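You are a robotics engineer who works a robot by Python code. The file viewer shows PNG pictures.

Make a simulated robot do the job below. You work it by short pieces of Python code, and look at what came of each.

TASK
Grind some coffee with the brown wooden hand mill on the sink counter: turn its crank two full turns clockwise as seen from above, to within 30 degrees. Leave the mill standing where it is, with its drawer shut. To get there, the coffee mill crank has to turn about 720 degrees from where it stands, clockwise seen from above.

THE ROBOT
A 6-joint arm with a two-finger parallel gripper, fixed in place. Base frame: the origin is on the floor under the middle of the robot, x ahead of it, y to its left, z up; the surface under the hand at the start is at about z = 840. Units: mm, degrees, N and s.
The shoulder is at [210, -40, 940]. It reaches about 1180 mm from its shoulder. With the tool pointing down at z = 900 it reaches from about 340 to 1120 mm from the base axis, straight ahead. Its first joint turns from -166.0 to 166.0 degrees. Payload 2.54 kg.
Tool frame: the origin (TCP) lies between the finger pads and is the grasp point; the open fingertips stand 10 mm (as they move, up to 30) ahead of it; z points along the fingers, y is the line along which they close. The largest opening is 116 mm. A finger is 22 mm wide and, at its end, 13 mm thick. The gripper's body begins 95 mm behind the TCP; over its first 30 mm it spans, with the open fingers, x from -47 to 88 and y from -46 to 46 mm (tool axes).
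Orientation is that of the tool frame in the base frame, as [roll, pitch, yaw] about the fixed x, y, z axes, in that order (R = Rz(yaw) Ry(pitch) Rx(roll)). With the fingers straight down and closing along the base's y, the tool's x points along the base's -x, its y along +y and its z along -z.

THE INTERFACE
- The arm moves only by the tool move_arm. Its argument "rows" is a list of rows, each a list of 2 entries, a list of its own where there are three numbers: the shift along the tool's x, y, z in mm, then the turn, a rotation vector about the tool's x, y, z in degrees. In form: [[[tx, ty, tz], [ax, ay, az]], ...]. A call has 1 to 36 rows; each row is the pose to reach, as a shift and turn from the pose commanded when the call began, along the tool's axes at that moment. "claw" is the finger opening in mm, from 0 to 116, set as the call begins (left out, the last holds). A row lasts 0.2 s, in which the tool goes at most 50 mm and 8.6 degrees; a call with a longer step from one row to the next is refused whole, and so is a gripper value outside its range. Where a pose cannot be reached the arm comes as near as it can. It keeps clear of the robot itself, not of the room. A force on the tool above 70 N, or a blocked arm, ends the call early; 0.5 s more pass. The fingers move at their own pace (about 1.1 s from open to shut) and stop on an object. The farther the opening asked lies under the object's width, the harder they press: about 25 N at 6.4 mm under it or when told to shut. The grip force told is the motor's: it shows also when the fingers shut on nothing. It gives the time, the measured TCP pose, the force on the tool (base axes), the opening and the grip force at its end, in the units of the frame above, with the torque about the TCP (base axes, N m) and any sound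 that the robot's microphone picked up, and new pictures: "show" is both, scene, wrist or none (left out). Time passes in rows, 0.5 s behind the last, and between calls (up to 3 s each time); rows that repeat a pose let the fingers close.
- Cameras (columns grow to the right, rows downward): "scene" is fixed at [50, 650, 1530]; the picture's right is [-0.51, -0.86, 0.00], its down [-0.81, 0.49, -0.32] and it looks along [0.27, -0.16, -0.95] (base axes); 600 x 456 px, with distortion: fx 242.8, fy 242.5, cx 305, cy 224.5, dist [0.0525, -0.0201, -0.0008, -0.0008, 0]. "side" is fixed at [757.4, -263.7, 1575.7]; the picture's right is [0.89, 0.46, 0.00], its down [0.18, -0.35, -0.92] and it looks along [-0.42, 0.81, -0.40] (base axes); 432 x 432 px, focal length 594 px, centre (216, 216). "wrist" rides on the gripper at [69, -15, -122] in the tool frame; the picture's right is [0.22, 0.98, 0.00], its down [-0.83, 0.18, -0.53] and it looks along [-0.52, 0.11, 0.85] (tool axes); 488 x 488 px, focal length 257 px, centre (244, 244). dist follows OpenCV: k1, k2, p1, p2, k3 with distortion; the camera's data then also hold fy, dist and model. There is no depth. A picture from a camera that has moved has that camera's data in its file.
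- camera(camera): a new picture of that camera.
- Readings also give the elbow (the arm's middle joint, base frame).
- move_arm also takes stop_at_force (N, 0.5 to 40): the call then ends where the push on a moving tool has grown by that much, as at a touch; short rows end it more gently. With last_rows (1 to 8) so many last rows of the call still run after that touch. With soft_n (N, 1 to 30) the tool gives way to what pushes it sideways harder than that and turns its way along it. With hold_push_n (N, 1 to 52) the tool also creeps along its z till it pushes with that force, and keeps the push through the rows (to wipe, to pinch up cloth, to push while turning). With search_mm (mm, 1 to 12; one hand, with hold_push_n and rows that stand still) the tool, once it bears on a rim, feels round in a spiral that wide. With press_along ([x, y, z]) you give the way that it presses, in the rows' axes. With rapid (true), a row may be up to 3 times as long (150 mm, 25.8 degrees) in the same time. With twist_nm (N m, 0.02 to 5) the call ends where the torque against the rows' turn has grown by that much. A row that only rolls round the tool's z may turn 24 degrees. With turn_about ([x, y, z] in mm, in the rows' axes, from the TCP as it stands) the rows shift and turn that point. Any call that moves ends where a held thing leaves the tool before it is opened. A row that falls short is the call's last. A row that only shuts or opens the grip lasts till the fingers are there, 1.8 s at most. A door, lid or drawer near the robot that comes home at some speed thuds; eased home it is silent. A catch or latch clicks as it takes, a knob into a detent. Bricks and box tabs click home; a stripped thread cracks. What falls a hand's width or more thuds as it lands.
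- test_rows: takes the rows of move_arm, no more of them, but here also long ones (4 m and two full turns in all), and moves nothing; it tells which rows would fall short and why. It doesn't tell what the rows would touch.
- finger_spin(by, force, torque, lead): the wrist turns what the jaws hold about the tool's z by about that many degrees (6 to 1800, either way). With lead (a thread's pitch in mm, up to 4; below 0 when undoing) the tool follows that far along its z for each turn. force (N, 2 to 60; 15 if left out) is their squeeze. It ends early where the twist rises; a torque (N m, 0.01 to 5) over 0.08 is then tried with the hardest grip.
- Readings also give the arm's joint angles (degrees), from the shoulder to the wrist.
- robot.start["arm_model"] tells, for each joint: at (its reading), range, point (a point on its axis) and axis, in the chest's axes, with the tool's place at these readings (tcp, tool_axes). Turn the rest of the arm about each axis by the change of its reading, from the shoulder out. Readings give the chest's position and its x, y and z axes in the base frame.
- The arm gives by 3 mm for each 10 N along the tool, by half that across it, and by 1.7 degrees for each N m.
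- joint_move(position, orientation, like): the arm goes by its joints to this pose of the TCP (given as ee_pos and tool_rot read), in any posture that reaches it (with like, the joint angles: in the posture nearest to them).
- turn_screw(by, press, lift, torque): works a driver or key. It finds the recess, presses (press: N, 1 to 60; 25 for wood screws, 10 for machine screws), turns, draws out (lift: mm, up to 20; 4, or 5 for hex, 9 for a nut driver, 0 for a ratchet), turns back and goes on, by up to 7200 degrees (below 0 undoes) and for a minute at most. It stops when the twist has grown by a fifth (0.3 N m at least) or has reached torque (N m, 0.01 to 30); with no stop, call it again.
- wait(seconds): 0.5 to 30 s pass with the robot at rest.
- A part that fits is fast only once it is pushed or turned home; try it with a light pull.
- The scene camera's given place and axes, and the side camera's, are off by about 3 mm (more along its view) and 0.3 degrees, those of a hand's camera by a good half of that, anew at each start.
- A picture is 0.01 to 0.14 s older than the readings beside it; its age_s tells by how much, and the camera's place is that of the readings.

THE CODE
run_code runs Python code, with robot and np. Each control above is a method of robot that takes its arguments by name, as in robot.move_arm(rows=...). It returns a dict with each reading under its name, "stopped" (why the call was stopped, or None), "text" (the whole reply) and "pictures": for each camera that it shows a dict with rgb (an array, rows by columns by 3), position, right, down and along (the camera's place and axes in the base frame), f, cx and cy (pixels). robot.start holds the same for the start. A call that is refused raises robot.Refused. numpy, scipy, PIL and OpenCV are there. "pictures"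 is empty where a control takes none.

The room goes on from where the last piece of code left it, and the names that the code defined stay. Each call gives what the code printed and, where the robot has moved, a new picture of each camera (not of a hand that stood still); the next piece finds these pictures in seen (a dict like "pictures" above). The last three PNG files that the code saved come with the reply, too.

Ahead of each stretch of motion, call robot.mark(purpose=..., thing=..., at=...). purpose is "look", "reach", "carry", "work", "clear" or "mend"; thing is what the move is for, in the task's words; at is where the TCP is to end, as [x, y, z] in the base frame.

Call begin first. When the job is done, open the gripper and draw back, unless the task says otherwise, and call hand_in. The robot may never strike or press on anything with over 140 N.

Request:
begin()

```text
The code runs in /workdir/runs/start0.
clock: 0.0
ee_pos: [107.6, 472.1, 1237.1]
tool_rot: [180.0, 0.0, 179.9]
wrist_force: [-0.5, -0.7, 0.2]
torque: [0.0, 0.0, 0.0]
opening: 115.9
gripper_force: 0.1
joint angles: [-101.4, 5.0, 0.0, 75.3, 0.0, 90.0, 101.4]
elbow: [203.1, -0.6, 1384.0]
chest position: [210.3, 1.4, 938.6]
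chest axes: [[1.0, 0.0004, -0.0004], [-0.0004, 1.0, -0.0009], [0.0004, 0.0009, 1.0]]
at 0 s; pictures: scene, wrist, side
```

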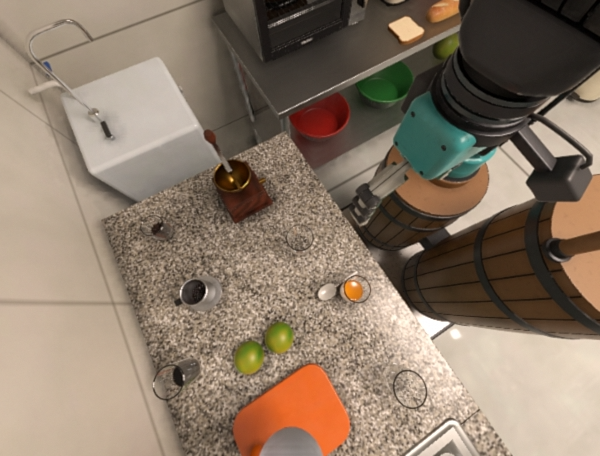

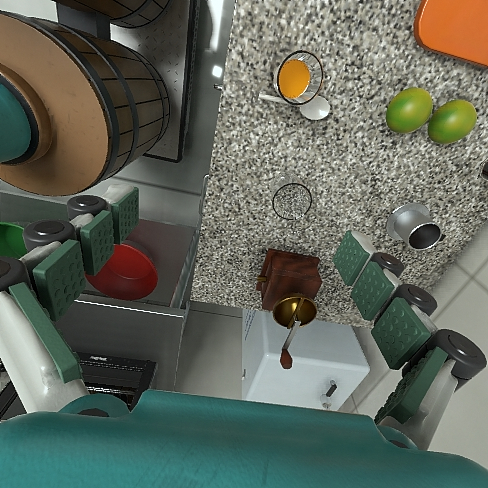

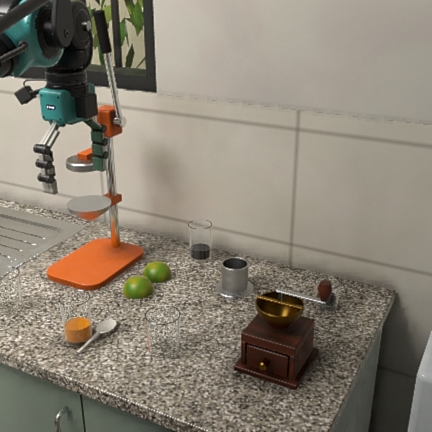

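```python
from PIL import Image
import cv2
s=robot.start
print({k:v for k,v in s.items() if k not in('pictures','text')})
for k,p in s['pictures'].items():
    print(k,{a:b for a,b in p.items() if a!='rgb'})
def crop(p,box,sc,name):
    im=Image.fromarray(p['rgb']).crop(box).resize(((box[2]-box[0])*sc,(box[3]-box[1])*sc),Image.LANCZOS); im.save(name)
P0=s['pictures']
crop(P0['scene'],(180,115,290,235),8,'a.png')
crop(P0['side'],(225,265,355,395),7,'b.png')
crop(P0['wrist'],(235,240,345,380),7,'c.png')
```

```text
{'stopped': None, 'clock': 0.0, 'ee_pos': [107.6, 472.1, 1237.1], 'tool_rot': [180.0, 0.0, 179.9], 'wrist_force': [-0.5, -0.7, 0.2], 'torque': [0.0, 0.0, 0.0], 'opening': 115.9, 'gripper_force': 0.1, 'joint angles': [-101.4, 5.0, 0.0, 75.3, 0.0, 90.0, 101.4], 'elbow': [203.1, -0.6, 1384.0], 'chest position': [210.3, 1.4, 938.6], 'chest axes': [[1.0, 0.0004, -0.0004], [-0.0004, 1.0, -0.0009], [0.0004, 0.0009, 1.0]], 'arm_model': {'at': [-101.37, 4.96, 0.0, 75.33, -0.02, 89.97, 101.35], 'range': [[-164.0, 164.0], [-52.0, 84.0], [0.0, 0.0], [28.0, 167.0], [-164.0, 164.0], [-115.0, 115.0], [-172.0, 172.0]], 'point': [[-0.3, -40.7, -159.3], [-0.4, -40.9, 0.7], [-2.7, -29.6, 133.8], [-8.1, -3.5, 444.3], [-83.4, 370.9, 544.6], [-103.1, 468.9, 544.7], [-103.1, 469.0, 479.7]], 'axis': [[0.0004, 0.0009, -1.0], [0.0, 0.0, 0.0], [0.0, 0.0, 0.0], [0.0, 0.0, 0.0], [-0.1971, 0.9804, 0.0008], [-0.9804, -0.1971, -0.0009], [0.0006, 0.0015, -1.0]], 'slides': [False, False, False, False, False, False, False], 'tcp': [-103.0, 469.3, 299.7], 'tool_axes': [[-1.0, -0.0002, -0.0006], [-0.0002, 1.0, 0.0015], [0.0006, 0.0015, -1.0]]}}
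scene {'position': array([  50.,  650., 1530.]), 'right': array([-0.5116, -0.8592,  0.    ]), 'down': array([-0.815 ,  0.4853, -0.3168]), 'along': array([ 0.2722, -0.1621, -0.9485]), 'f': 242.8, 'cx': 305.0, 'cy': 224.5, 'fy': 242.5, 'dist': array([ 0.0525, -0.0201, -0.0008, -0.0008,  0.    ]), 'model': 'radial', 'age_s': 0.046}
wrist {'position': array([  39.2,  455.4, 1360.5]), 'right': array([-2.147e-01,  9.767e-01,  2.000e-04]), 'down': array([0.8254, 0.1813, 0.5347]), 'along': array([ 0.5222,  0.115 , -0.8451]), 'f': 257.2, 'cx': 244.0, 'cy': 244.0, 'age_s': 0.052}
side {'position': array([ 757.4, -263.7, 1575.7]), 'right': array([0.8877, 0.4605, 0.    ]), 'down': array([ 0.1829, -0.3525, -0.9178]), 'along': array([-0.4226,  0.8147, -0.3971]), 'f': 593.5, 'cx': 216.0, 'cy': 216.0, 'age_s': 0.052}
at 0 s; pictures: a.png, b.png, c.png
```

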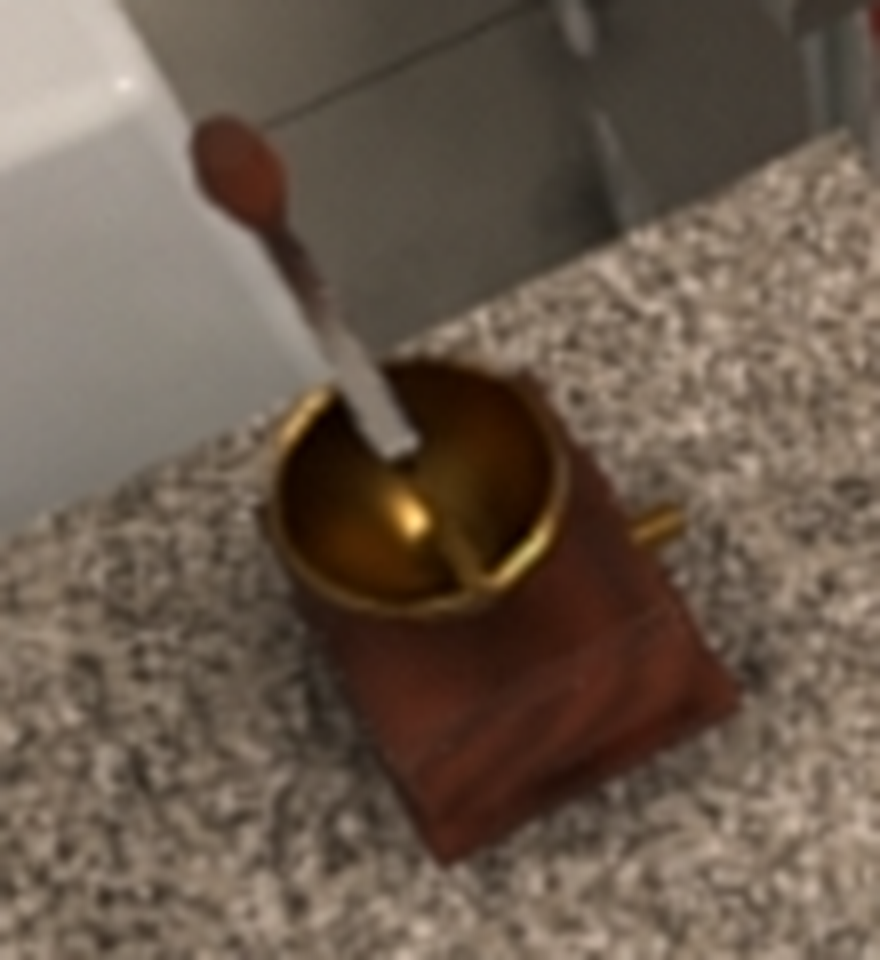

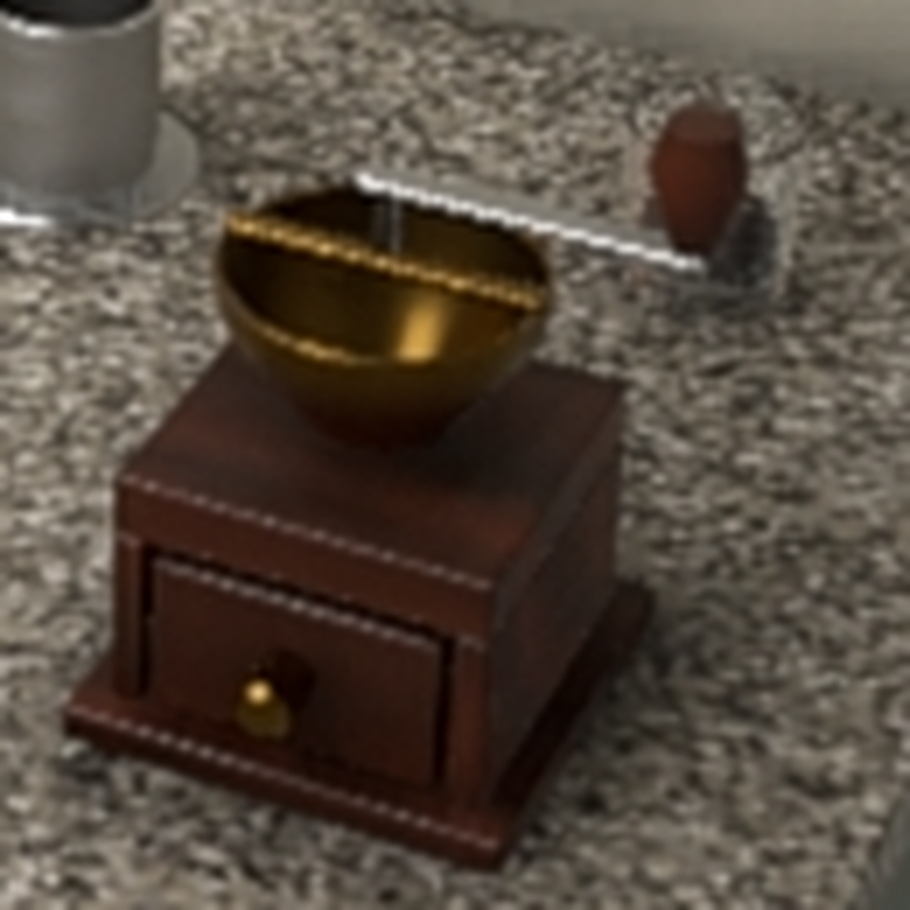

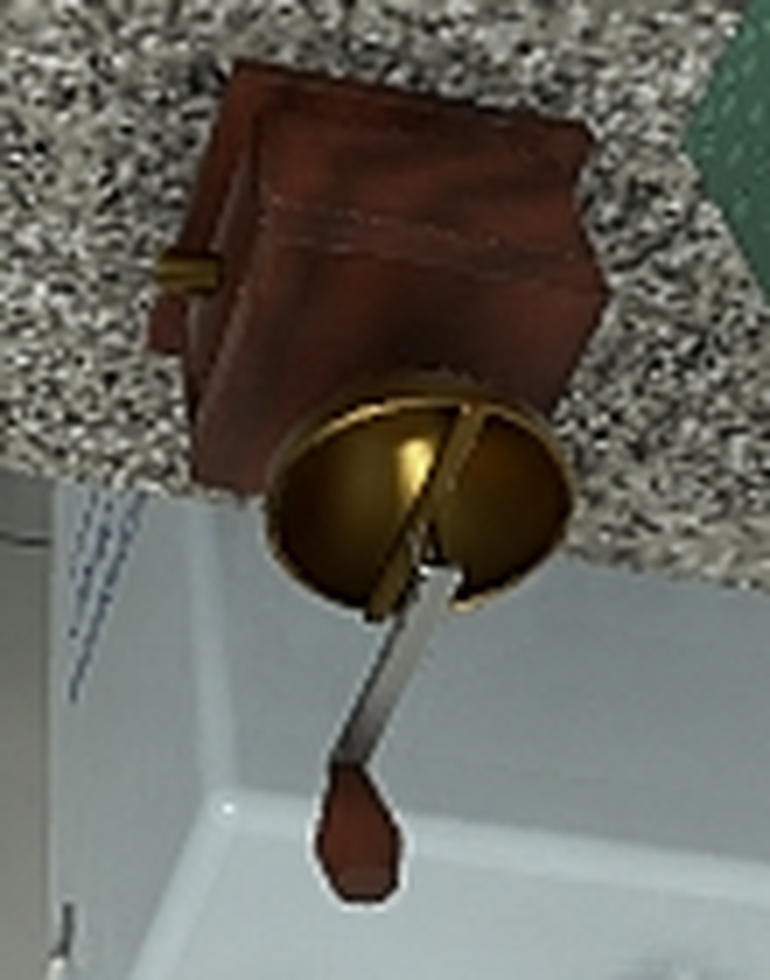

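```python
def ray(p,u,v):
    if 'dist' in p:
        K=np.array([[p['f'],0,p['cx']],[0,p['fy'],p['cy']],[0,0,1]])
        x,y=cv2.undistortPoints(np.array([[[u,v]]],float),K,np.array(p['dist']))[0,0]
    else: x,y=(u-p['cx'])/p['f'],(v-p['cy'])/p['f']
    d=np.array(p['along'])+x*np.array(p['right'])+y*np.array(p['down'])
    return np.array(p['position'],float),d/np.linalg.norm(d)
def proj(p,X):
    d=np.array(X,float)-p['position']
    x,y,z=d@p['right'],d@p['down'],d@p['along']
    if 'dist' in p:
        K=np.array([[p['f'],0,p['cx']],[0,p['fy'],p['cy']],[0,0,1]])
        return cv2.projectPoints(np.array([[x,y,z]]),np.zeros(3),np.zeros(3),K,np.array(p['dist']))[0][0,0]
    return np.array([p['cx']+p['f']*x/z,p['cy']+p['f']*y/z])
def tri(rs):
    A=np.zeros((3,3));b=np.zeros(3)
    for o,d in rs:
        M=np.eye(3)-np.outer(d,d);A+=M;b+=M@o
    X=np.linalg.solve(A,b)
    return X.round(1),[round(float(np.linalg.norm(np.cross(X-o,d))),1) for o,d in rs]
def onz(r,z):
    o,d=r; return (o+d*(z-o[2])/d[2]).round(1)
sc=lambda x,y:ray(P0['scene'],180+x/8,115+y/8)
sd=lambda x,y:ray(P0['side'],225+x/7,265+y/7)
wr=lambda x,y:ray(P0['wrist'],235+x/7,240+y/7)
print('knobtop',tri([sc(222,145),sd(701,124),wr(364,882)]))
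print('knobwide',tri([sc(240,172),sd(699,170),wr(359,845)]))
print('knobbase',tri([sc(272,230),sd(694,252),wr(349,765)]))
print('hub',tri([sc(390,432),sd(390,180),wr(434,585)]))
print('bowl',tri([sc(418,485),sd(385,272),wr(420,505)]))
print('base -x-y top',tri([sc(742,700),sd(66,708),wr(238,68)]))
print('base +x-y top',tri([sd(503,843),wr(150,348)]))
print('base -x+y top',tri([sc(445,862),wr(595,135)]))
print('top -x-y',tri([sc(668,600),sd(118,478),wr(272,238)]))
print('top +x-y',tri([sc(530,372),sd(493,585),wr(195,490)]))
print('top -x+y',tri([sc(405,770),wr(610,293)]))
print('top +x+y',tri([sc(256,512),sd(626,385)]))
```

```text
knobtop (array([ 504. ,  648.2, 1045.7]), [1.1, 0.5, 1.4])
knobwide (array([ 504.6,  648. , 1032.9]), [1.4, 0.9, 2.1])
knobbase (array([ 504.1,  648.7, 1006.8]), [2.0, 0.9, 1.3])
hub (array([ 420.2,  648.2, 1006. ]), [1.7, 0.7, 1.4])
bowl (array([419.3, 649. , 976.4]), [2.1, 1.1, 1.2])
base -x-y top (array([355.7, 584.3, 853.4]), [2.5, 1.8, 1.3])
base +x-y top (array([484.2, 586.8, 853.9]), [0.1, 0.1])
base -x+y top (array([345. , 704.9, 870.9]), [0.0, 0.0])
top -x-y (array([367.4, 593.6, 927.3]), [0.5, 0.3, 0.3])
top +x-y (array([473.6, 595.2, 928.3]), [3.2, 1.1, 3.4])
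top -x+y (array([351. , 695. , 942.8]), [3.2, 3.2])
top +x+y (array([472.5, 701.4, 924.6]), [2.1, 2.1])
at 0 s; pictures: none, as the robot has not moved
```

```python
from scipy.spatial.transform import Rotation as Rot
cmdP=np.array(s['ee_pos'],float); cmdR=Rot.from_euler('xyz',s['tool_rot'],degrees=True)
def mkrows(pts):
    return [[[float(v) for v in cmdR.inv().apply(np.array(p,float)-cmdP)],[0,0,0]] for p in pts]
def rd(r): print({k:r[k] for k in r if k not in('pictures','text','chest axes','chest position','elbow')})
def go(pts,**kw):
    global cmdP
    r=robot.move_arm(rows=mkrows(pts),**kw)
    cmdP=np.array(pts[-1],float) if not r['stopped'] else np.array(r['ee_pos'],float)
    rd(r); return r
A=cmdP.copy(); B=np.array([504.3,648.3,1098.]); C=np.array([470,633,1190.])
n=20
ts=np.linspace(0,1,400); cur=np.array([(1-t)**2*A+2*t*(1-t)*C+t*t*B for t in ts])
L=np.r_[0,np.cumsum(np.linalg.norm(np.diff(cur,axis=0),axis=1))]
u=(1-np.cos(np.pi*np.arange(1,n+1)/n))/2*L[-1]
pts=np.stack([np.interp(u,L,cur[:,i]) for i in range(3)],1)
print(robot.test_rows(rows=mkrows(pts))['text'])
circ=[[420+84.3*np.cos(a),648.3-84.3*np.sin(a),1045] for a in np.radians(np.arange(0,361,30))]
print(robot.test_rows(rows=mkrows([B]+circ))['text'])
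robot.mark(purpose='reach',thing='coffee mill crank knob',at=[504.3,648.3,1045])
r=go(pts,claw=50)
```

```text
every row is in reach
every row is in reach
{'stopped': None, 'clock': 5.2, 'ee_pos': [505.0, 646.2, 1098.9], 'tool_rot': [-179.8, -0.2, -179.9], 'wrist_force': [0.1, -0.2, 0.3], 'torque': [-0.01, -0.02, -0.02], 'opening': 49.5, 'gripper_force': 0.0, 'joint angles': [-66.8, 34.6, 0.0, 84.2, 0.1, 90.1, 66.7], "joints allow a turn about the tool's z of": [100.0, -240.0]}
at 5 s; pictures: scene, wrist, side
```

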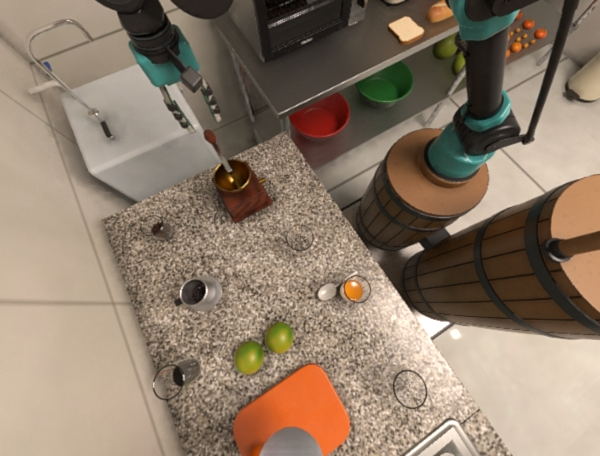

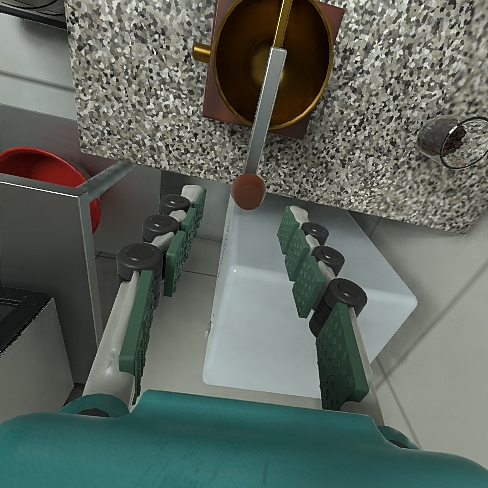

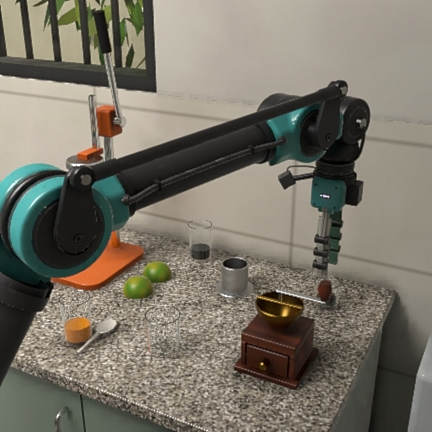

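```python
P1=dict(seen)
print({a:b for a,b in P1['wrist'].items() if a!='rgb'})
crop(P1['wrist'],(190,0,350,150),6,'a.png')
crop(P1['wrist'],(170,150,330,270),6,'b.png')
crop(P1['side'],(260,200,360,320),8,'c.png')
```

```text
{'position': array([ 434.1,  631.3, 1220.8]), 'right': array([-0.2165,  0.9762, -0.0023]), 'down': array([0.8268, 0.1847, 0.5314]), 'along': array([ 0.5192,  0.1131, -0.8471]), 'f': 257.2, 'cx': 244.0, 'cy': 244.0, 'age_s': 0.042}
at 5 s; pictures: a.png, b.png, c.png
```

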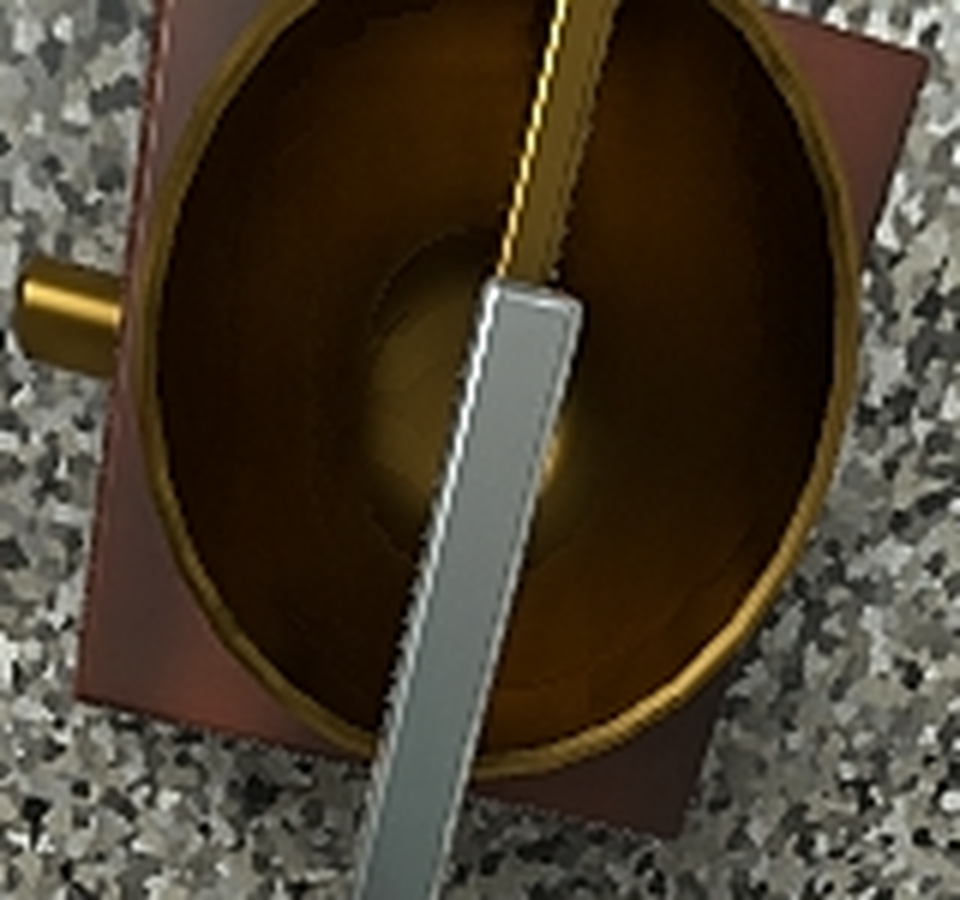

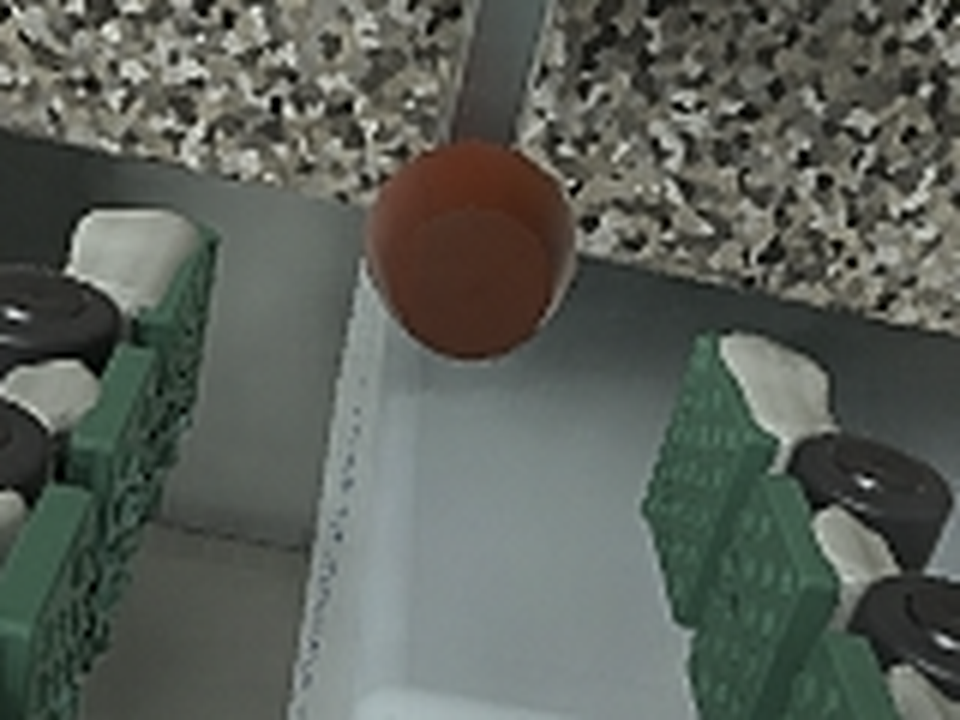

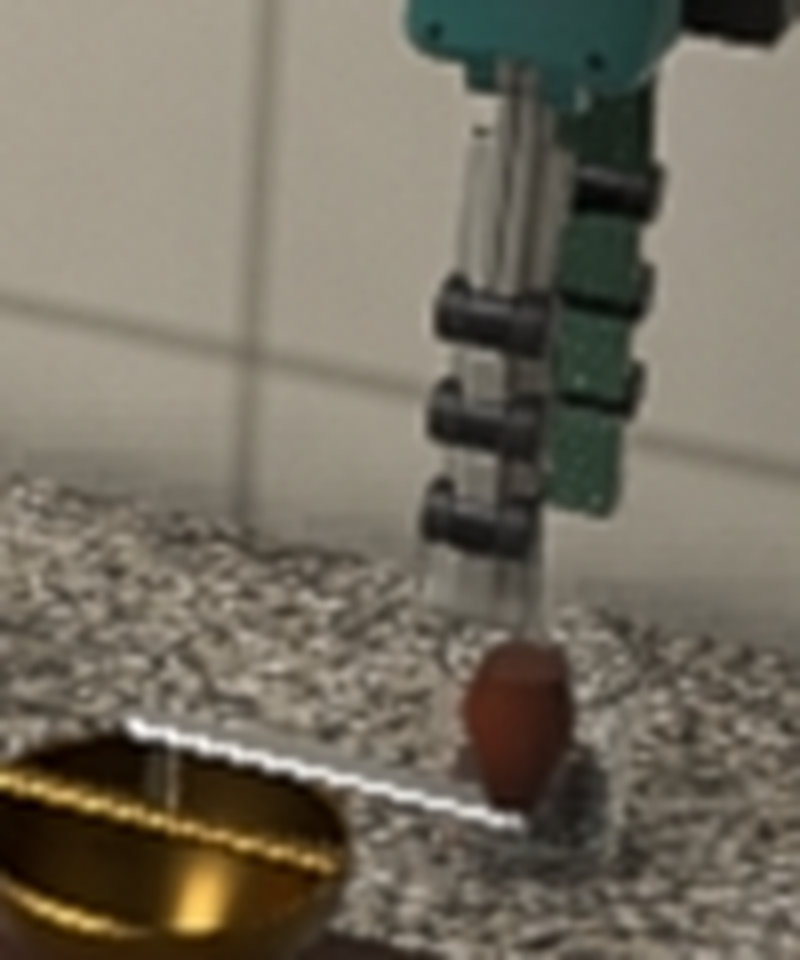

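```python
wa=lambda x,y:ray(P1['wrist'],190+x/6,y/6)
wb=lambda x,y:ray(P1['wrist'],170+x/6,150+y/6)
s1=lambda x,y:ray(P1['side'],260+x/8,200+y/8)
print('knob top',tri([wb(474,283),sd(701,124),wr(364,882),sc(222,145)]),tri([wb(474,283),wr(364,882)]),tri([wb(474,283),sd(701,124)]))
for z in (1044,1046,1048): print(z,onz(wb(474,283),z))
print('knob width',onz(wb(366,235),1032),onz(wb(578,250),1032),onz(wb(472,140),1032))
print('arm end',tri([wa(535,290),wr(440,568),sc(400,452)]),onz(wa(535,288),1006),onz(wa(484,290),1006),onz(wa(583,308),1006),onz(wb(485,130),1006))
def fitc(P):
    P=np.array(P)[:,:2];x=np.linalg.lstsq(np.c_[2*P,np.ones(len(P))],(P**2).sum(1),rcond=None)[0]
    R=np.sqrt(x[2]+x[0]**2+x[1]**2);return x[:2].round(1),R.round(1),(np.linalg.norm(P-x[:2],axis=1)-R).round(1)
rim=[(275,5),(205,110),(160,240),(147,380),(170,520),(230,635),(310,720),(365,750),(500,768),(600,742),(680,695),(760,605),(820,480),(848,340),(835,200),(790,80),(735,5)]
for z in (974,977,980): print(z,fitc([onz(wa(*p),z) for p in rim]))
c=[onz(wa(*p),927) for p in [(75,697),(680,838),(928,55)]];print(c,(c[0]+c[2])/2)
print('corner',tri([wa(75,697),sd(493,585),wr(195,490)]),tri([wa(680,838),sd(626,385)]),tri([wa(928,55),wr(610,293)]))
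# fingertips
def ony(r,y):
    o,d=r; return (o+d*(y-o[1])/d[1]).round(1)
print('tip +y',ony(wb(700,338),646.2+24.75),ony(wb(642,510),646.2+24.75),ony(s1(610,515),671),ony(s1(575,512),671))
print('tip -y',ony(s1(470,612),646.2-24.75-12))
print('pad top',ony(wb(680,622),671),ony(s1(590,405),671))
print(tri([wb(642,510),s1(610,517)]))
```

```text
knob top (array([ 503.3,  648.7, 1045.6]), [1.8, 1.0, 1.8, 0.8]) (array([ 500.9,  648.2, 1049. ]), [1.1, 1.1]) (array([ 503.1,  650.1, 1043.7]), [0.6, 0.6])
1044 [ 502.4  649.7 1044. ]
1046 [ 501.6  649.5 1046. ]
1048 [ 500.8  649.3 1048. ]
knob width [ 503.7  636.1 1032. ] [ 499.7  663.  1032. ] [ 488.9  646.5 1032. ]
arm end (array([ 410.4,  648.1, 1008.4]), [1.2, 1.3, 1.3]) [ 410.   649.5 1006. ] [ 411.4  644.  1006. ] [ 410.6  655.2 1006. ] [ 494.6  650.1 1006. ]
974 (array([417.8, 649.9]), np.float64(45.9), array([ 0.8,  0.2, -0.3, -0.5, -0.2, -0.4,  0.3,  0.4, -0. ,  0. ,  0.3,
       -0. , -0.2,  0. , -0.2, -0.1, -0.1]))
977 (array([418. , 649.6]), np.float64(45.4), array([ 0.8,  0.3, -0.3, -0.5, -0.3, -0.4,  0.3,  0.3,  0. ,  0. ,  0.3,
        0. , -0.2, -0. , -0.2, -0.1, -0.2]))
980 (array([418.2, 649.4]), np.float64(44.8), array([ 0.8,  0.3, -0.3, -0.5, -0.3, -0.4,  0.3,  0.3, -0. ,  0. ,  0.3,
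       -0. , -0.2,  0. , -0.2, -0.1, -0.1]))
[array([472. , 595.3, 927. ]), array([471.1, 704.1, 927. ]), array([363.5, 703.3, 927. ])] [417.75 649.3  927.  ]
corner (array([473.7, 595.7, 929.1]), [2.0, 1.9, 2.5]) (array([472.3, 705.3, 923.4]), [0.8, 0.8]) (array([364.3, 702.2, 929.8]), [0.4, 0.4])
tip +y [ 492.   671.  1072.9] [ 513.2  671.  1072.7] [ 515.2  671.  1074. ] [ 507.2  671.  1072.8]
tip -y [ 502.9  609.4 1076.7]
pad top [ 510.3  671.  1098.8] [ 508.5  671.  1100. ]
(array([ 514.3,  671.6, 1072.5]), [1.0, 1.0])
at 5 s; pictures: none, as the robot has not moved
```

```python
a=onz(wb(219,236),1072.8);b=onz(wb(700,338),1072.8);print(a,b,(a+b)/2,np.linalg.norm(a-b))
print(r['text'])
```

```text
[ 491.9  620.7 1072.8] [ 492.   671.  1072.8] [ 491.95  645.85 1072.8 ] 50.30009940348026
clock: 5.2
ee_pos: [505.0, 646.2, 1098.9]
tool_rot: [-179.8, -0.2, -179.9]
wrist_force: [0.1, -0.2, 0.3]
torque: [-0.01, -0.02, -0.02]
opening: 49.5
gripper_force: 0.0
joint angles: [-66.8, 34.6, 0.0, 84.2, 0.1, 90.1, 66.7]
elbow: [307.4, 194.3, 1308.4]
joints allow a turn about the tool's z of: [100.0, -240.0]
chest position: [210.2, 2.2, 939.5]
chest axes: [[1.0, 0.0, -0.0007], [0.0, 1.0, -0.0016], [0.0007, 0.0016, 1.0]]
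at 5 s; pictures: none, as the robot has not moved
```

```python
A=cmdP.copy(); G=np.array([503.7,651.8,1045.])
robot.mark(purpose='reach',thing='coffee mill crank knob',at=[504,650,1046])
pts=[]
for i in range(1,6):
    t=(1-np.cos(np.pi*i/5))/2; p=A+(G-A)*t; p[:2]=A[:2]+(G-A)[:2]*min(1,t*1.6); pts.append(p)
r=go(pts,show='wrist')
P2={'wrist':r['pictures']['wrist'],'side':robot.camera(camera='side')['pictures']['side']}
crop(P2['wrist'],(160,170,340,310),5,'a.png')
crop(P2['wrist'],(170,0,370,140),5,'b.png')
crop(P2['side'],(260,220,360,340),8,'c.png')
```

```text
{'stopped': None, 'clock': 6.6, 'ee_pos': [502.5, 650.1, 1046.7], 'tool_rot': [-179.8, -0.2, -179.8], 'wrist_force': [-0.9, 0.3, 0.6], 'torque': [0.0, 0.0, -0.01], 'opening': 49.5, 'gripper_force': 0.0, 'joint angles': [-67.0, 34.8, 0.0, 91.7, 0.1, 90.1, 66.9], "joints allow a turn about the tool's z of": [100.0, -240.0]}
at 7 s; pictures: scene, wrist, side, a.png, b.png, c.png
```

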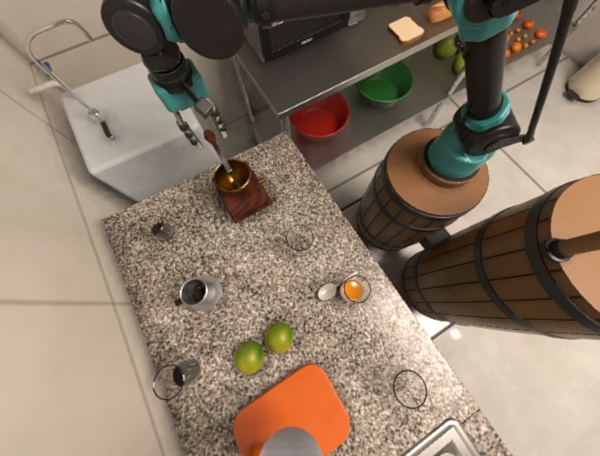

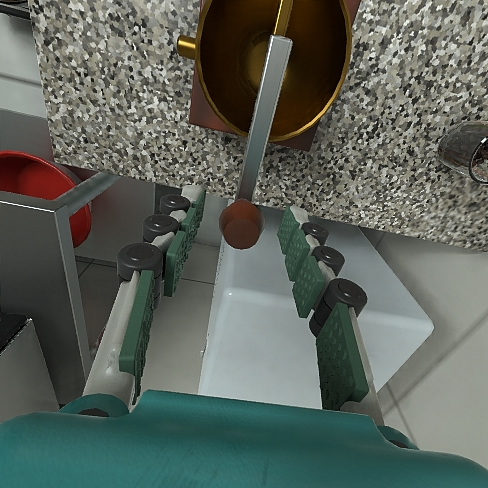

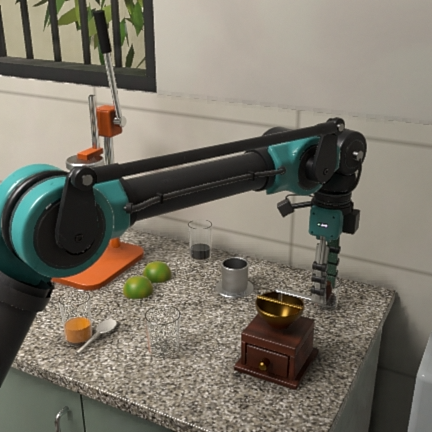

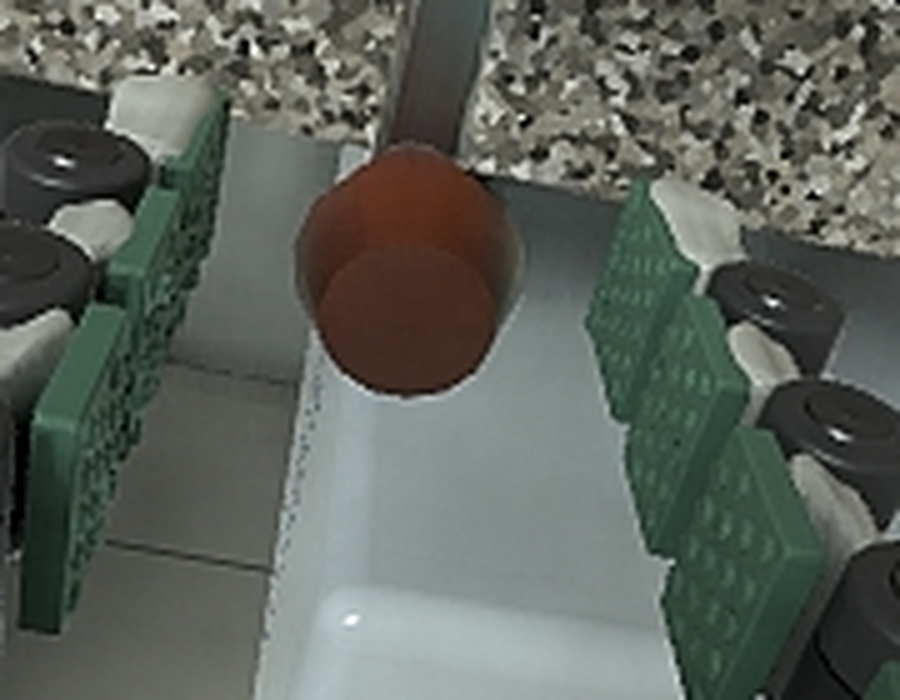

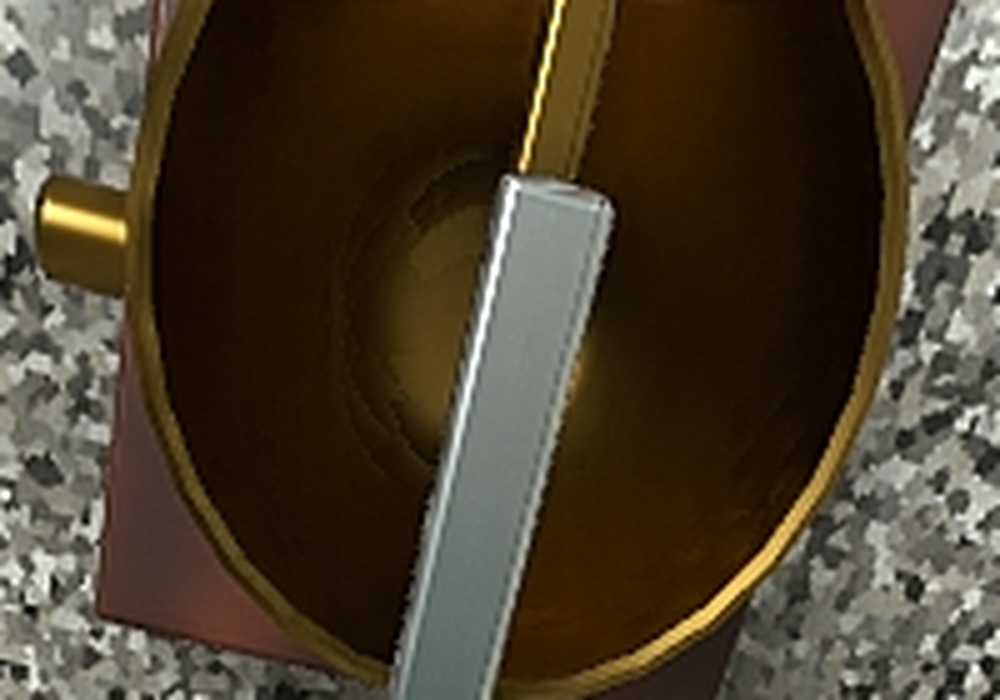

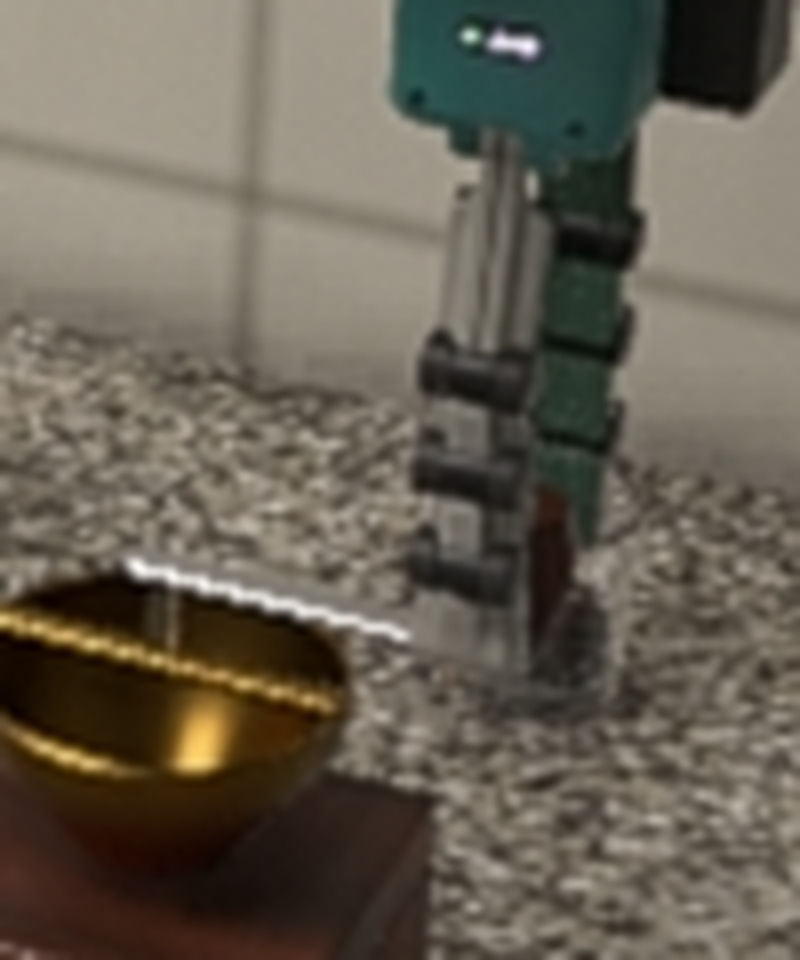

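```python
w2a=lambda x,y:ray(P2['wrist'],160+x/5,170+y/5)
w2b=lambda x,y:ray(P2['wrist'],170+x/5,y/5)
print(tri([w2a(408,320),wb(474,283)]),tri([w2a(408,320),sd(701,124)]))
for z in (1044,1046,1048): print(onz(w2a(408,320),z))
print(onz(w2a(296,252),1032),onz(w2a(524,275),1032))
a=onz(w2a(230,97),1020.6);b=onz(w2a(634,181),1020.6);c=onz(w2a(586,324),1020.6);print(a,b,c,(a+c)/2)
rim=[(193,5),(150,150),(138,290),(165,440),(230,565),(325,660),(375,682),(560,692),(665,648),(755,570),(825,470),(875,345),(895,210),(880,70),(860,5)]
for z in (974,977,980): print(z,fitc([onz(w2b(*p),z) for p in rim]))
print(onz(w2b(560,183),1006),onz(w2b(448,695),1006),onz(w2a(425,130),1006))
```

```text
(array([ 499.1,  648.6, 1052.4]), [0.3, 0.3]) (array([ 503.7,  649.2, 1044.4]), [0.1, 0.1])
[ 503.8  649.2 1044. ]
[ 502.7  649.  1046. ]
[ 501.6  648.8 1048. ]
[ 504.4  635.6 1032. ] [ 501.5  662.8 1032. ]
[ 491.6  624.5 1020.6] [ 491.5  674.9 1020.6] [ 512.4  674.9 1020.6] [ 502.   649.7 1020.6]
974 (array([419. , 649.2]), np.float64(46.1), array([ 0. , -0.6, -0.3, -0.1,  0.1,  0.9,  0.5, -0.2, -0.3, -0.6, -0.4,
       -0.1,  0.2,  0.3,  0.4]))
977 (array([419.2, 648.9]), np.float64(45.4), array([ 0.1, -0.6, -0.4, -0. ,  0.1,  0.8,  0.5, -0.2, -0.3, -0.5, -0.4,
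       -0. ,  0.2,  0.4,  0.4]))
980 (array([419.5, 648.7]), np.float64(44.7), array([-0. , -0.6, -0.3, -0. ,  0.2,  0.9,  0.4, -0.3, -0.3, -0.5, -0.4,
       -0. ,  0.3,  0.3,  0.4]))
[ 410.9  649.1 1006. ] [ 459.5  650.1 1006. ] [ 496.2  649.4 1006. ]
at 7 s; pictures: none, as the robot has not moved
```

```python
r=go([G],claw=22)
```

```text
{'stopped': None, 'clock': 7.6, 'ee_pos': [502.4, 649.7, 1046.2], 'tool_rot': [179.9, -0.1, -180.0], 'wrist_force': [-0.4, -1.0, 0.1], 'mean force': [-0.16, -0.35, 0.07], 'torque': [0.09, 0.01, 0.0], 'opening': 27.4, 'gripper_force': 16.7, 'joint angles': [-67.0, 34.7, 0.0, 91.9, 0.1, 90.0, 66.9], "joints allow a turn about the tool's z of": [100.0, -240.0]}
at 8 s; pictures: scene, wrist, side
```

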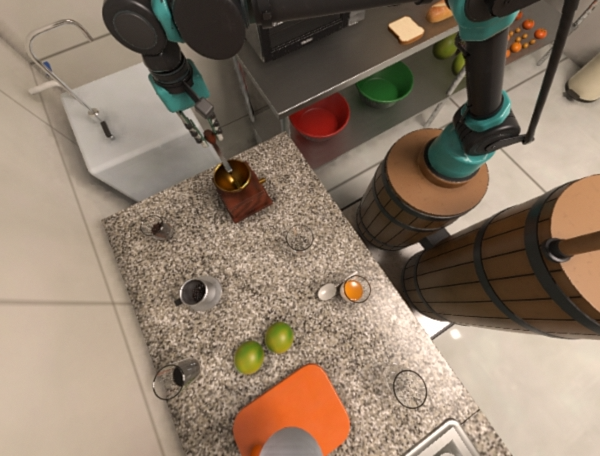

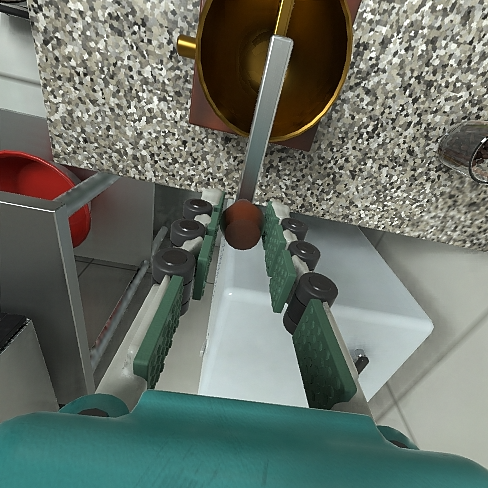

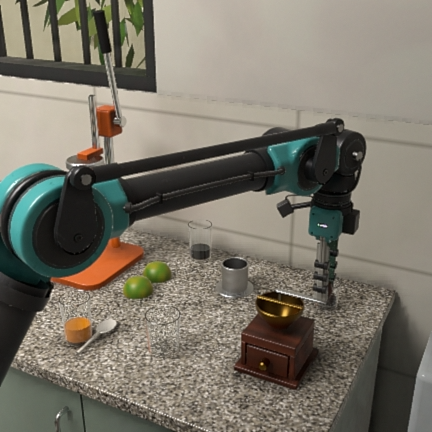

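```python
Rc=84.0; Cc=G-np.array([Rc,0,0])
def cp(a,R=None):
    R=Rc if R is None else R
    a=np.radians(a); return Cc+R*np.array([np.cos(a),-np.sin(a),0])
def cmp(name='a.png'):
    ps={k:robot.camera(camera=k)['pictures'][k] for k in('side','scene')}
    out=[]
    for k,box,z in(('side',(215,265,355,395),4),('scene',(185,130,297,234),5)):
        ims=[np.array(Image.fromarray(p['rgb']).crop(box).resize((560,520),Image.LANCZOS)) for p in(P0[k],ps[k])]
        out.append(np.hstack(ims))
    Image.fromarray(np.vstack(out)).save(name)
    g=lambda p:cv2.resize(cv2.cvtColor(p['rgb'],cv2.COLOR_RGB2GRAY),None,fx=4,fy=4,interpolation=cv2.INTER_CUBIC).astype(np.float32)
    a,b=g(P0['side']),g(ps['side'])
    x0,y0,x1,y1=243*4,338*4,297*4,372*4
    m=cv2.matchTemplate(b[y0-60:y1+60,x0-60:x1+60],a[y0:y1,x0:x1],cv2.TM_CCOEFF_NORMED)
    _,v,_,l=cv2.minMaxLoc(m);print('mill front shift px',(l[0]-60)/4,(l[1]-60)/4,round(v,2))
    return ps
robot.mark(purpose='work',thing='coffee mill crank',at=[503,650,1046])
r=go([cp(a) for a in (1.5,5,10,15,20,25,30,35,38.5,40)])
ps=cmp()
```

```text
{'stopped': None, 'clock': 10.0, 'ee_pos': [482.8, 597.5, 1046.2], 'tool_rot': [179.8, 0.1, 179.8], 'wrist_force': [0.3, 2.2, -0.1], 'torque': [0.09, -0.01, -0.13], 'opening': 27.4, 'gripper_force': 14.4, 'joint angles': [-66.7, 26.5, 0.0, 96.7, 0.1, 89.7, 66.8], "joints allow a turn about the tool's z of": [100.0, -240.0]}
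mill front shift px 0.0 0.0 0.99
at 10 s; pictures: scene, wrist, side, a.png
```

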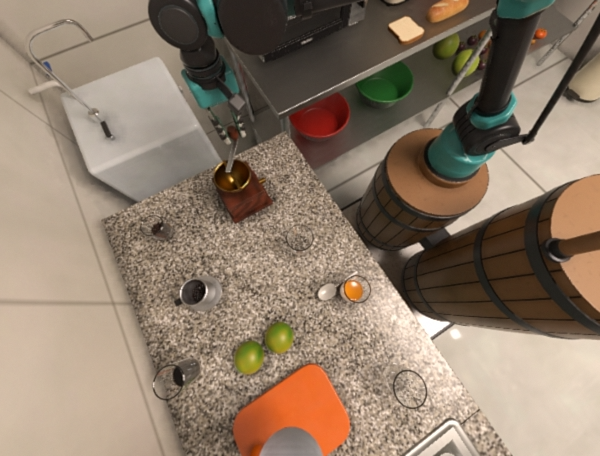

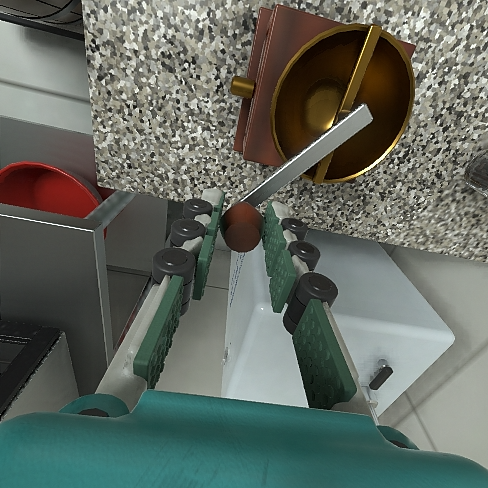

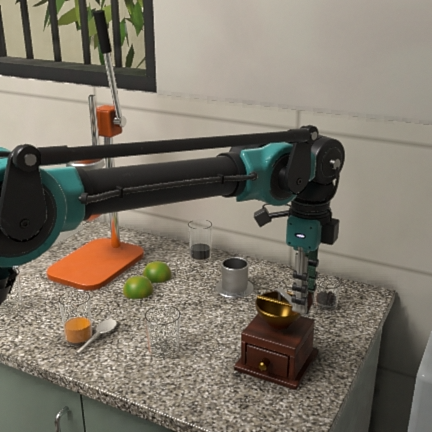

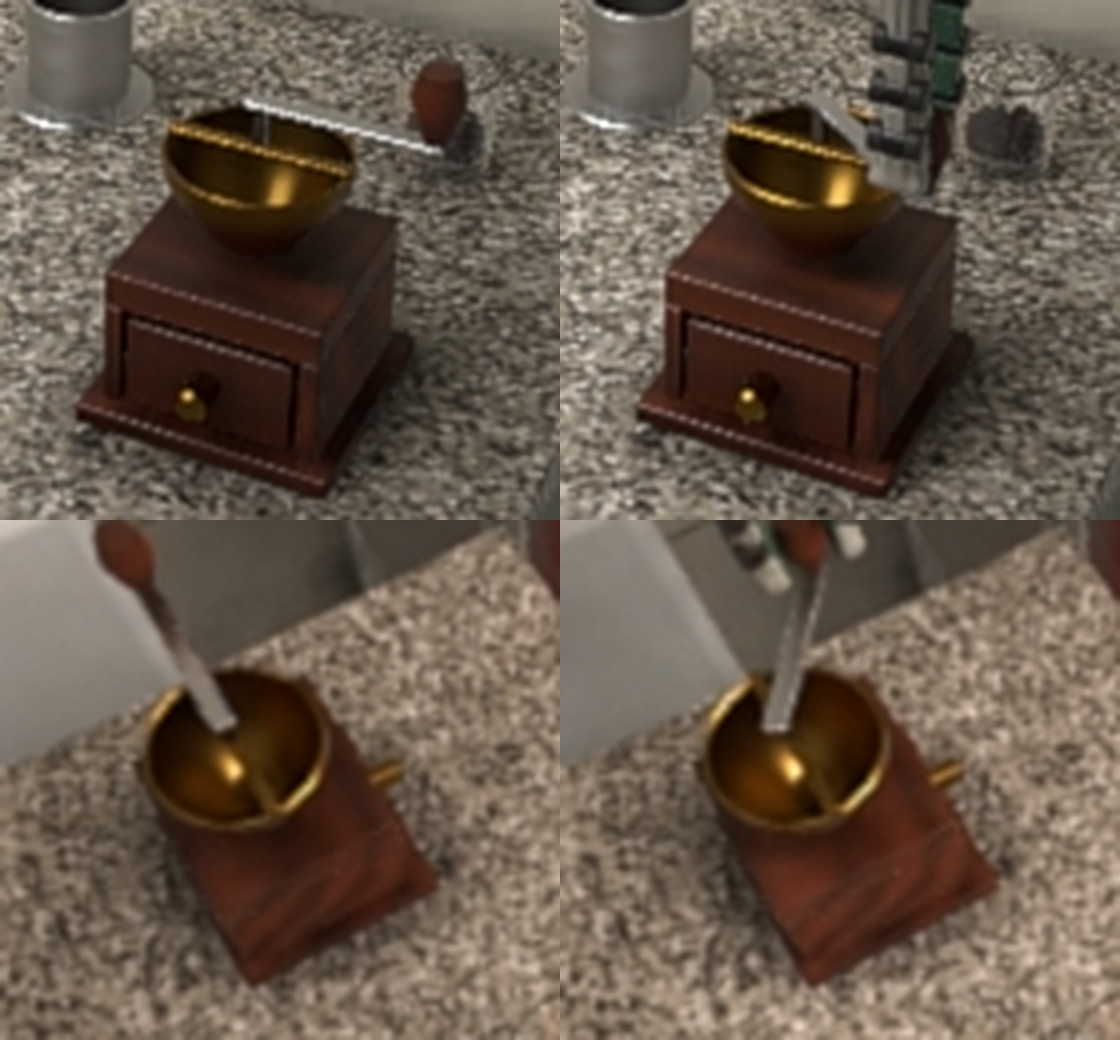

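```python
rs=[robot.camera(camera='wrist') for i in range(3)]
for q in rs: rd(q)
P3={'wrist':rs[0]['pictures']['wrist']}
def kn(p,box=(212,192,274,256),z=10,gain=2.2):
    a=np.array(Image.fromarray(p['rgb']).crop(box).resize(((box[2]-box[0])*z,(box[3]-box[1])*z),Image.BICUBIC)).astype(float)
    return np.clip((a-20)*gain,0,255).astype(np.uint8)
Image.fromarray(np.hstack([kn(P2['wrist']),kn(P3['wrist'])])).save('a.png')
def kn2(p,box=(212,192,274,256),z=10):
    a=np.array(Image.fromarray(p['rgb']).crop(box).resize(((box[2]-box[0])*z,(box[3]-box[1])*z),Image.BICUBIC)).astype(float).mean(2)
    m=np.median(a[380:480,240:340]);return np.clip((a-m)*12+128,0,255).astype(np.uint8)
Image.fromarray(np.hstack([kn2(P2['wrist']),kn2(P3['wrist'])])).save('b.png')
```

```text
{'stopped': None, 'taken': ''}
{'stopped': None, 'taken': ''}
{'stopped': None, 'taken': ''}
at 10 s; pictures: a.png, b.png
```

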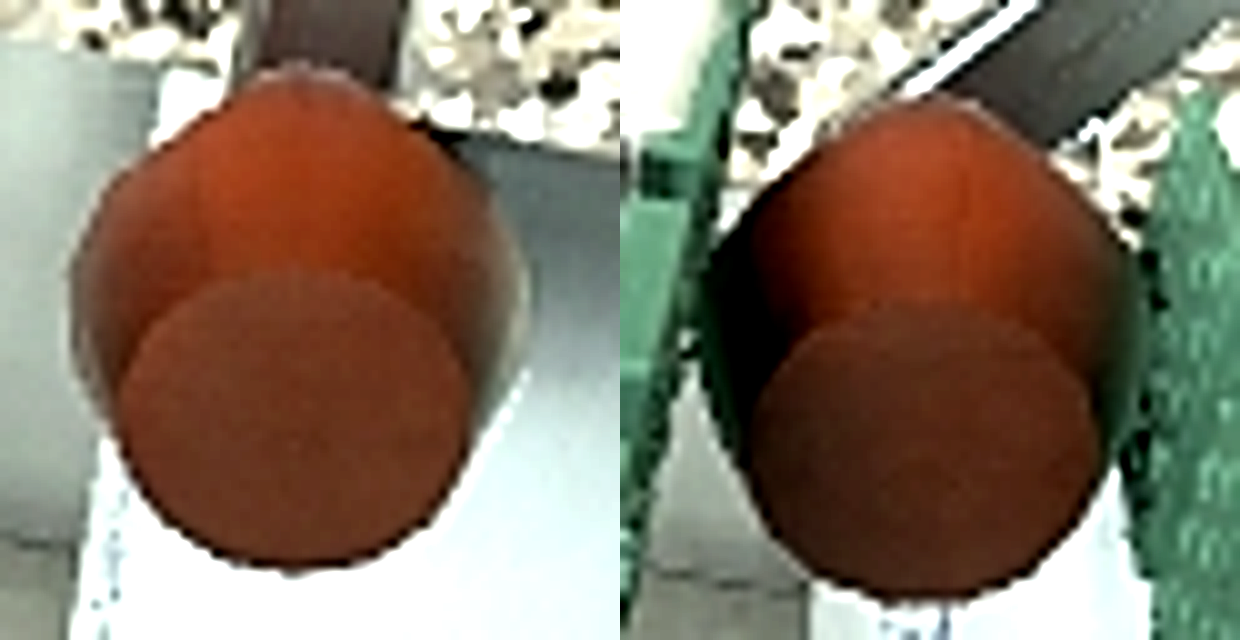

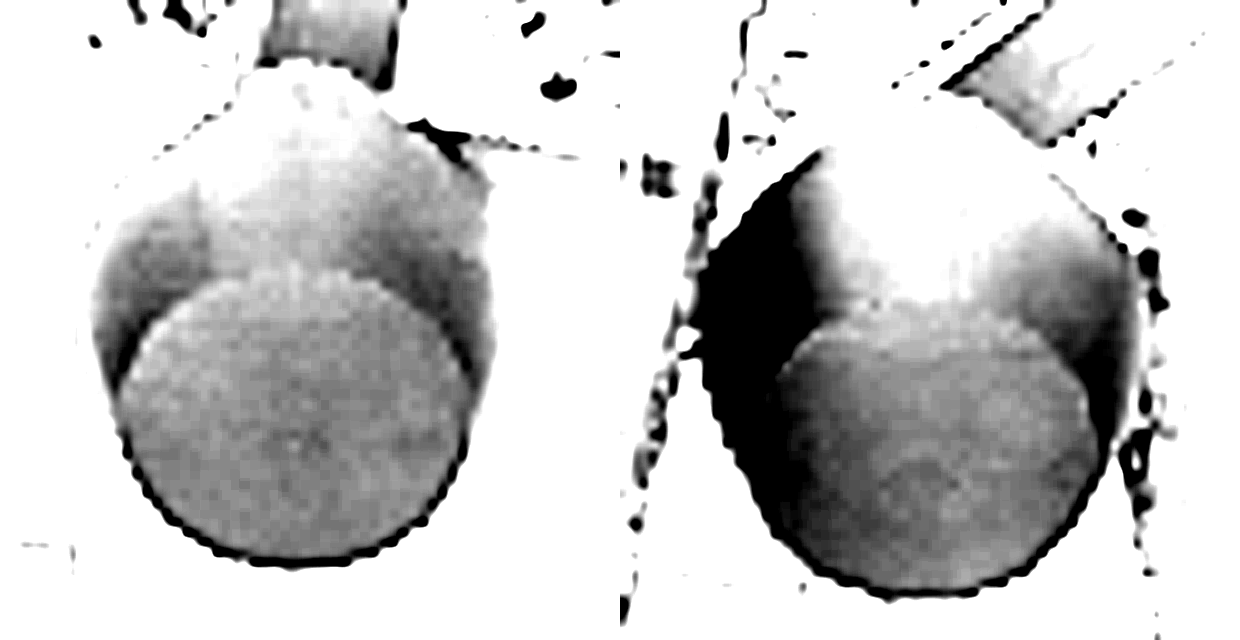

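```python
crop(P3['wrist'],(225,0,425,200),5,'a.png')
def mk2(poses):
    # poses: (point, clockwise turn in deg from the present command)
    return [[[float(v) for v in cmdR.inv().apply(np.array(p,float)-cmdP)],[0,0,float(a)]] for p,a in poses]
def go2(poses,**kw):
    global cmdP,cmdR
    r=robot.move_arm(rows=mk2(poses),**kw)
    if not r['stopped']:
        cmdP=np.array(poses[-1][0],float); cmdR=cmdR*Rot.from_rotvec([0,0,poses[-1][1]],degrees=True)
    else:
        cmdP=np.array(r['ee_pos'],float); cmdR=Rot.from_euler('xyz',r['tool_rot'],degrees=True); print(r['text'])
    rd(r); return r
H=np.array([419.7,650.3,1045.])
def stroke(angs):
    return [(H+Rot.from_euler('z',-a,degrees=True).apply(cmdP-H),a) for a in angs]
st=np.cumsum([3,6.5]+[8.4]*8+[7.3,4.0]);print(st)
print(robot.test_rows(rows=mk2(stroke(st)))['text'])
im=np.array(Image.open('a.png'))
for a in np.radians(np.arange(0,360,10)):
    u=(proj(P3['wrist'],[419.4+45.4*np.cos(a),649.5+45.4*np.sin(a),977])-[225,0])*5
    cv2.circle(im,(int(u[0]),int(u[1])),2,(0,255,255),-1)
Image.fromarray(im).save('a.png')
```

```text
[ 3.   9.5 17.9 26.3 34.7 43.1 51.5 59.9 68.3 76.7 84.  88. ]
every row is in reach
at 10 s; pictures: scene, wrist, side, a.png
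```

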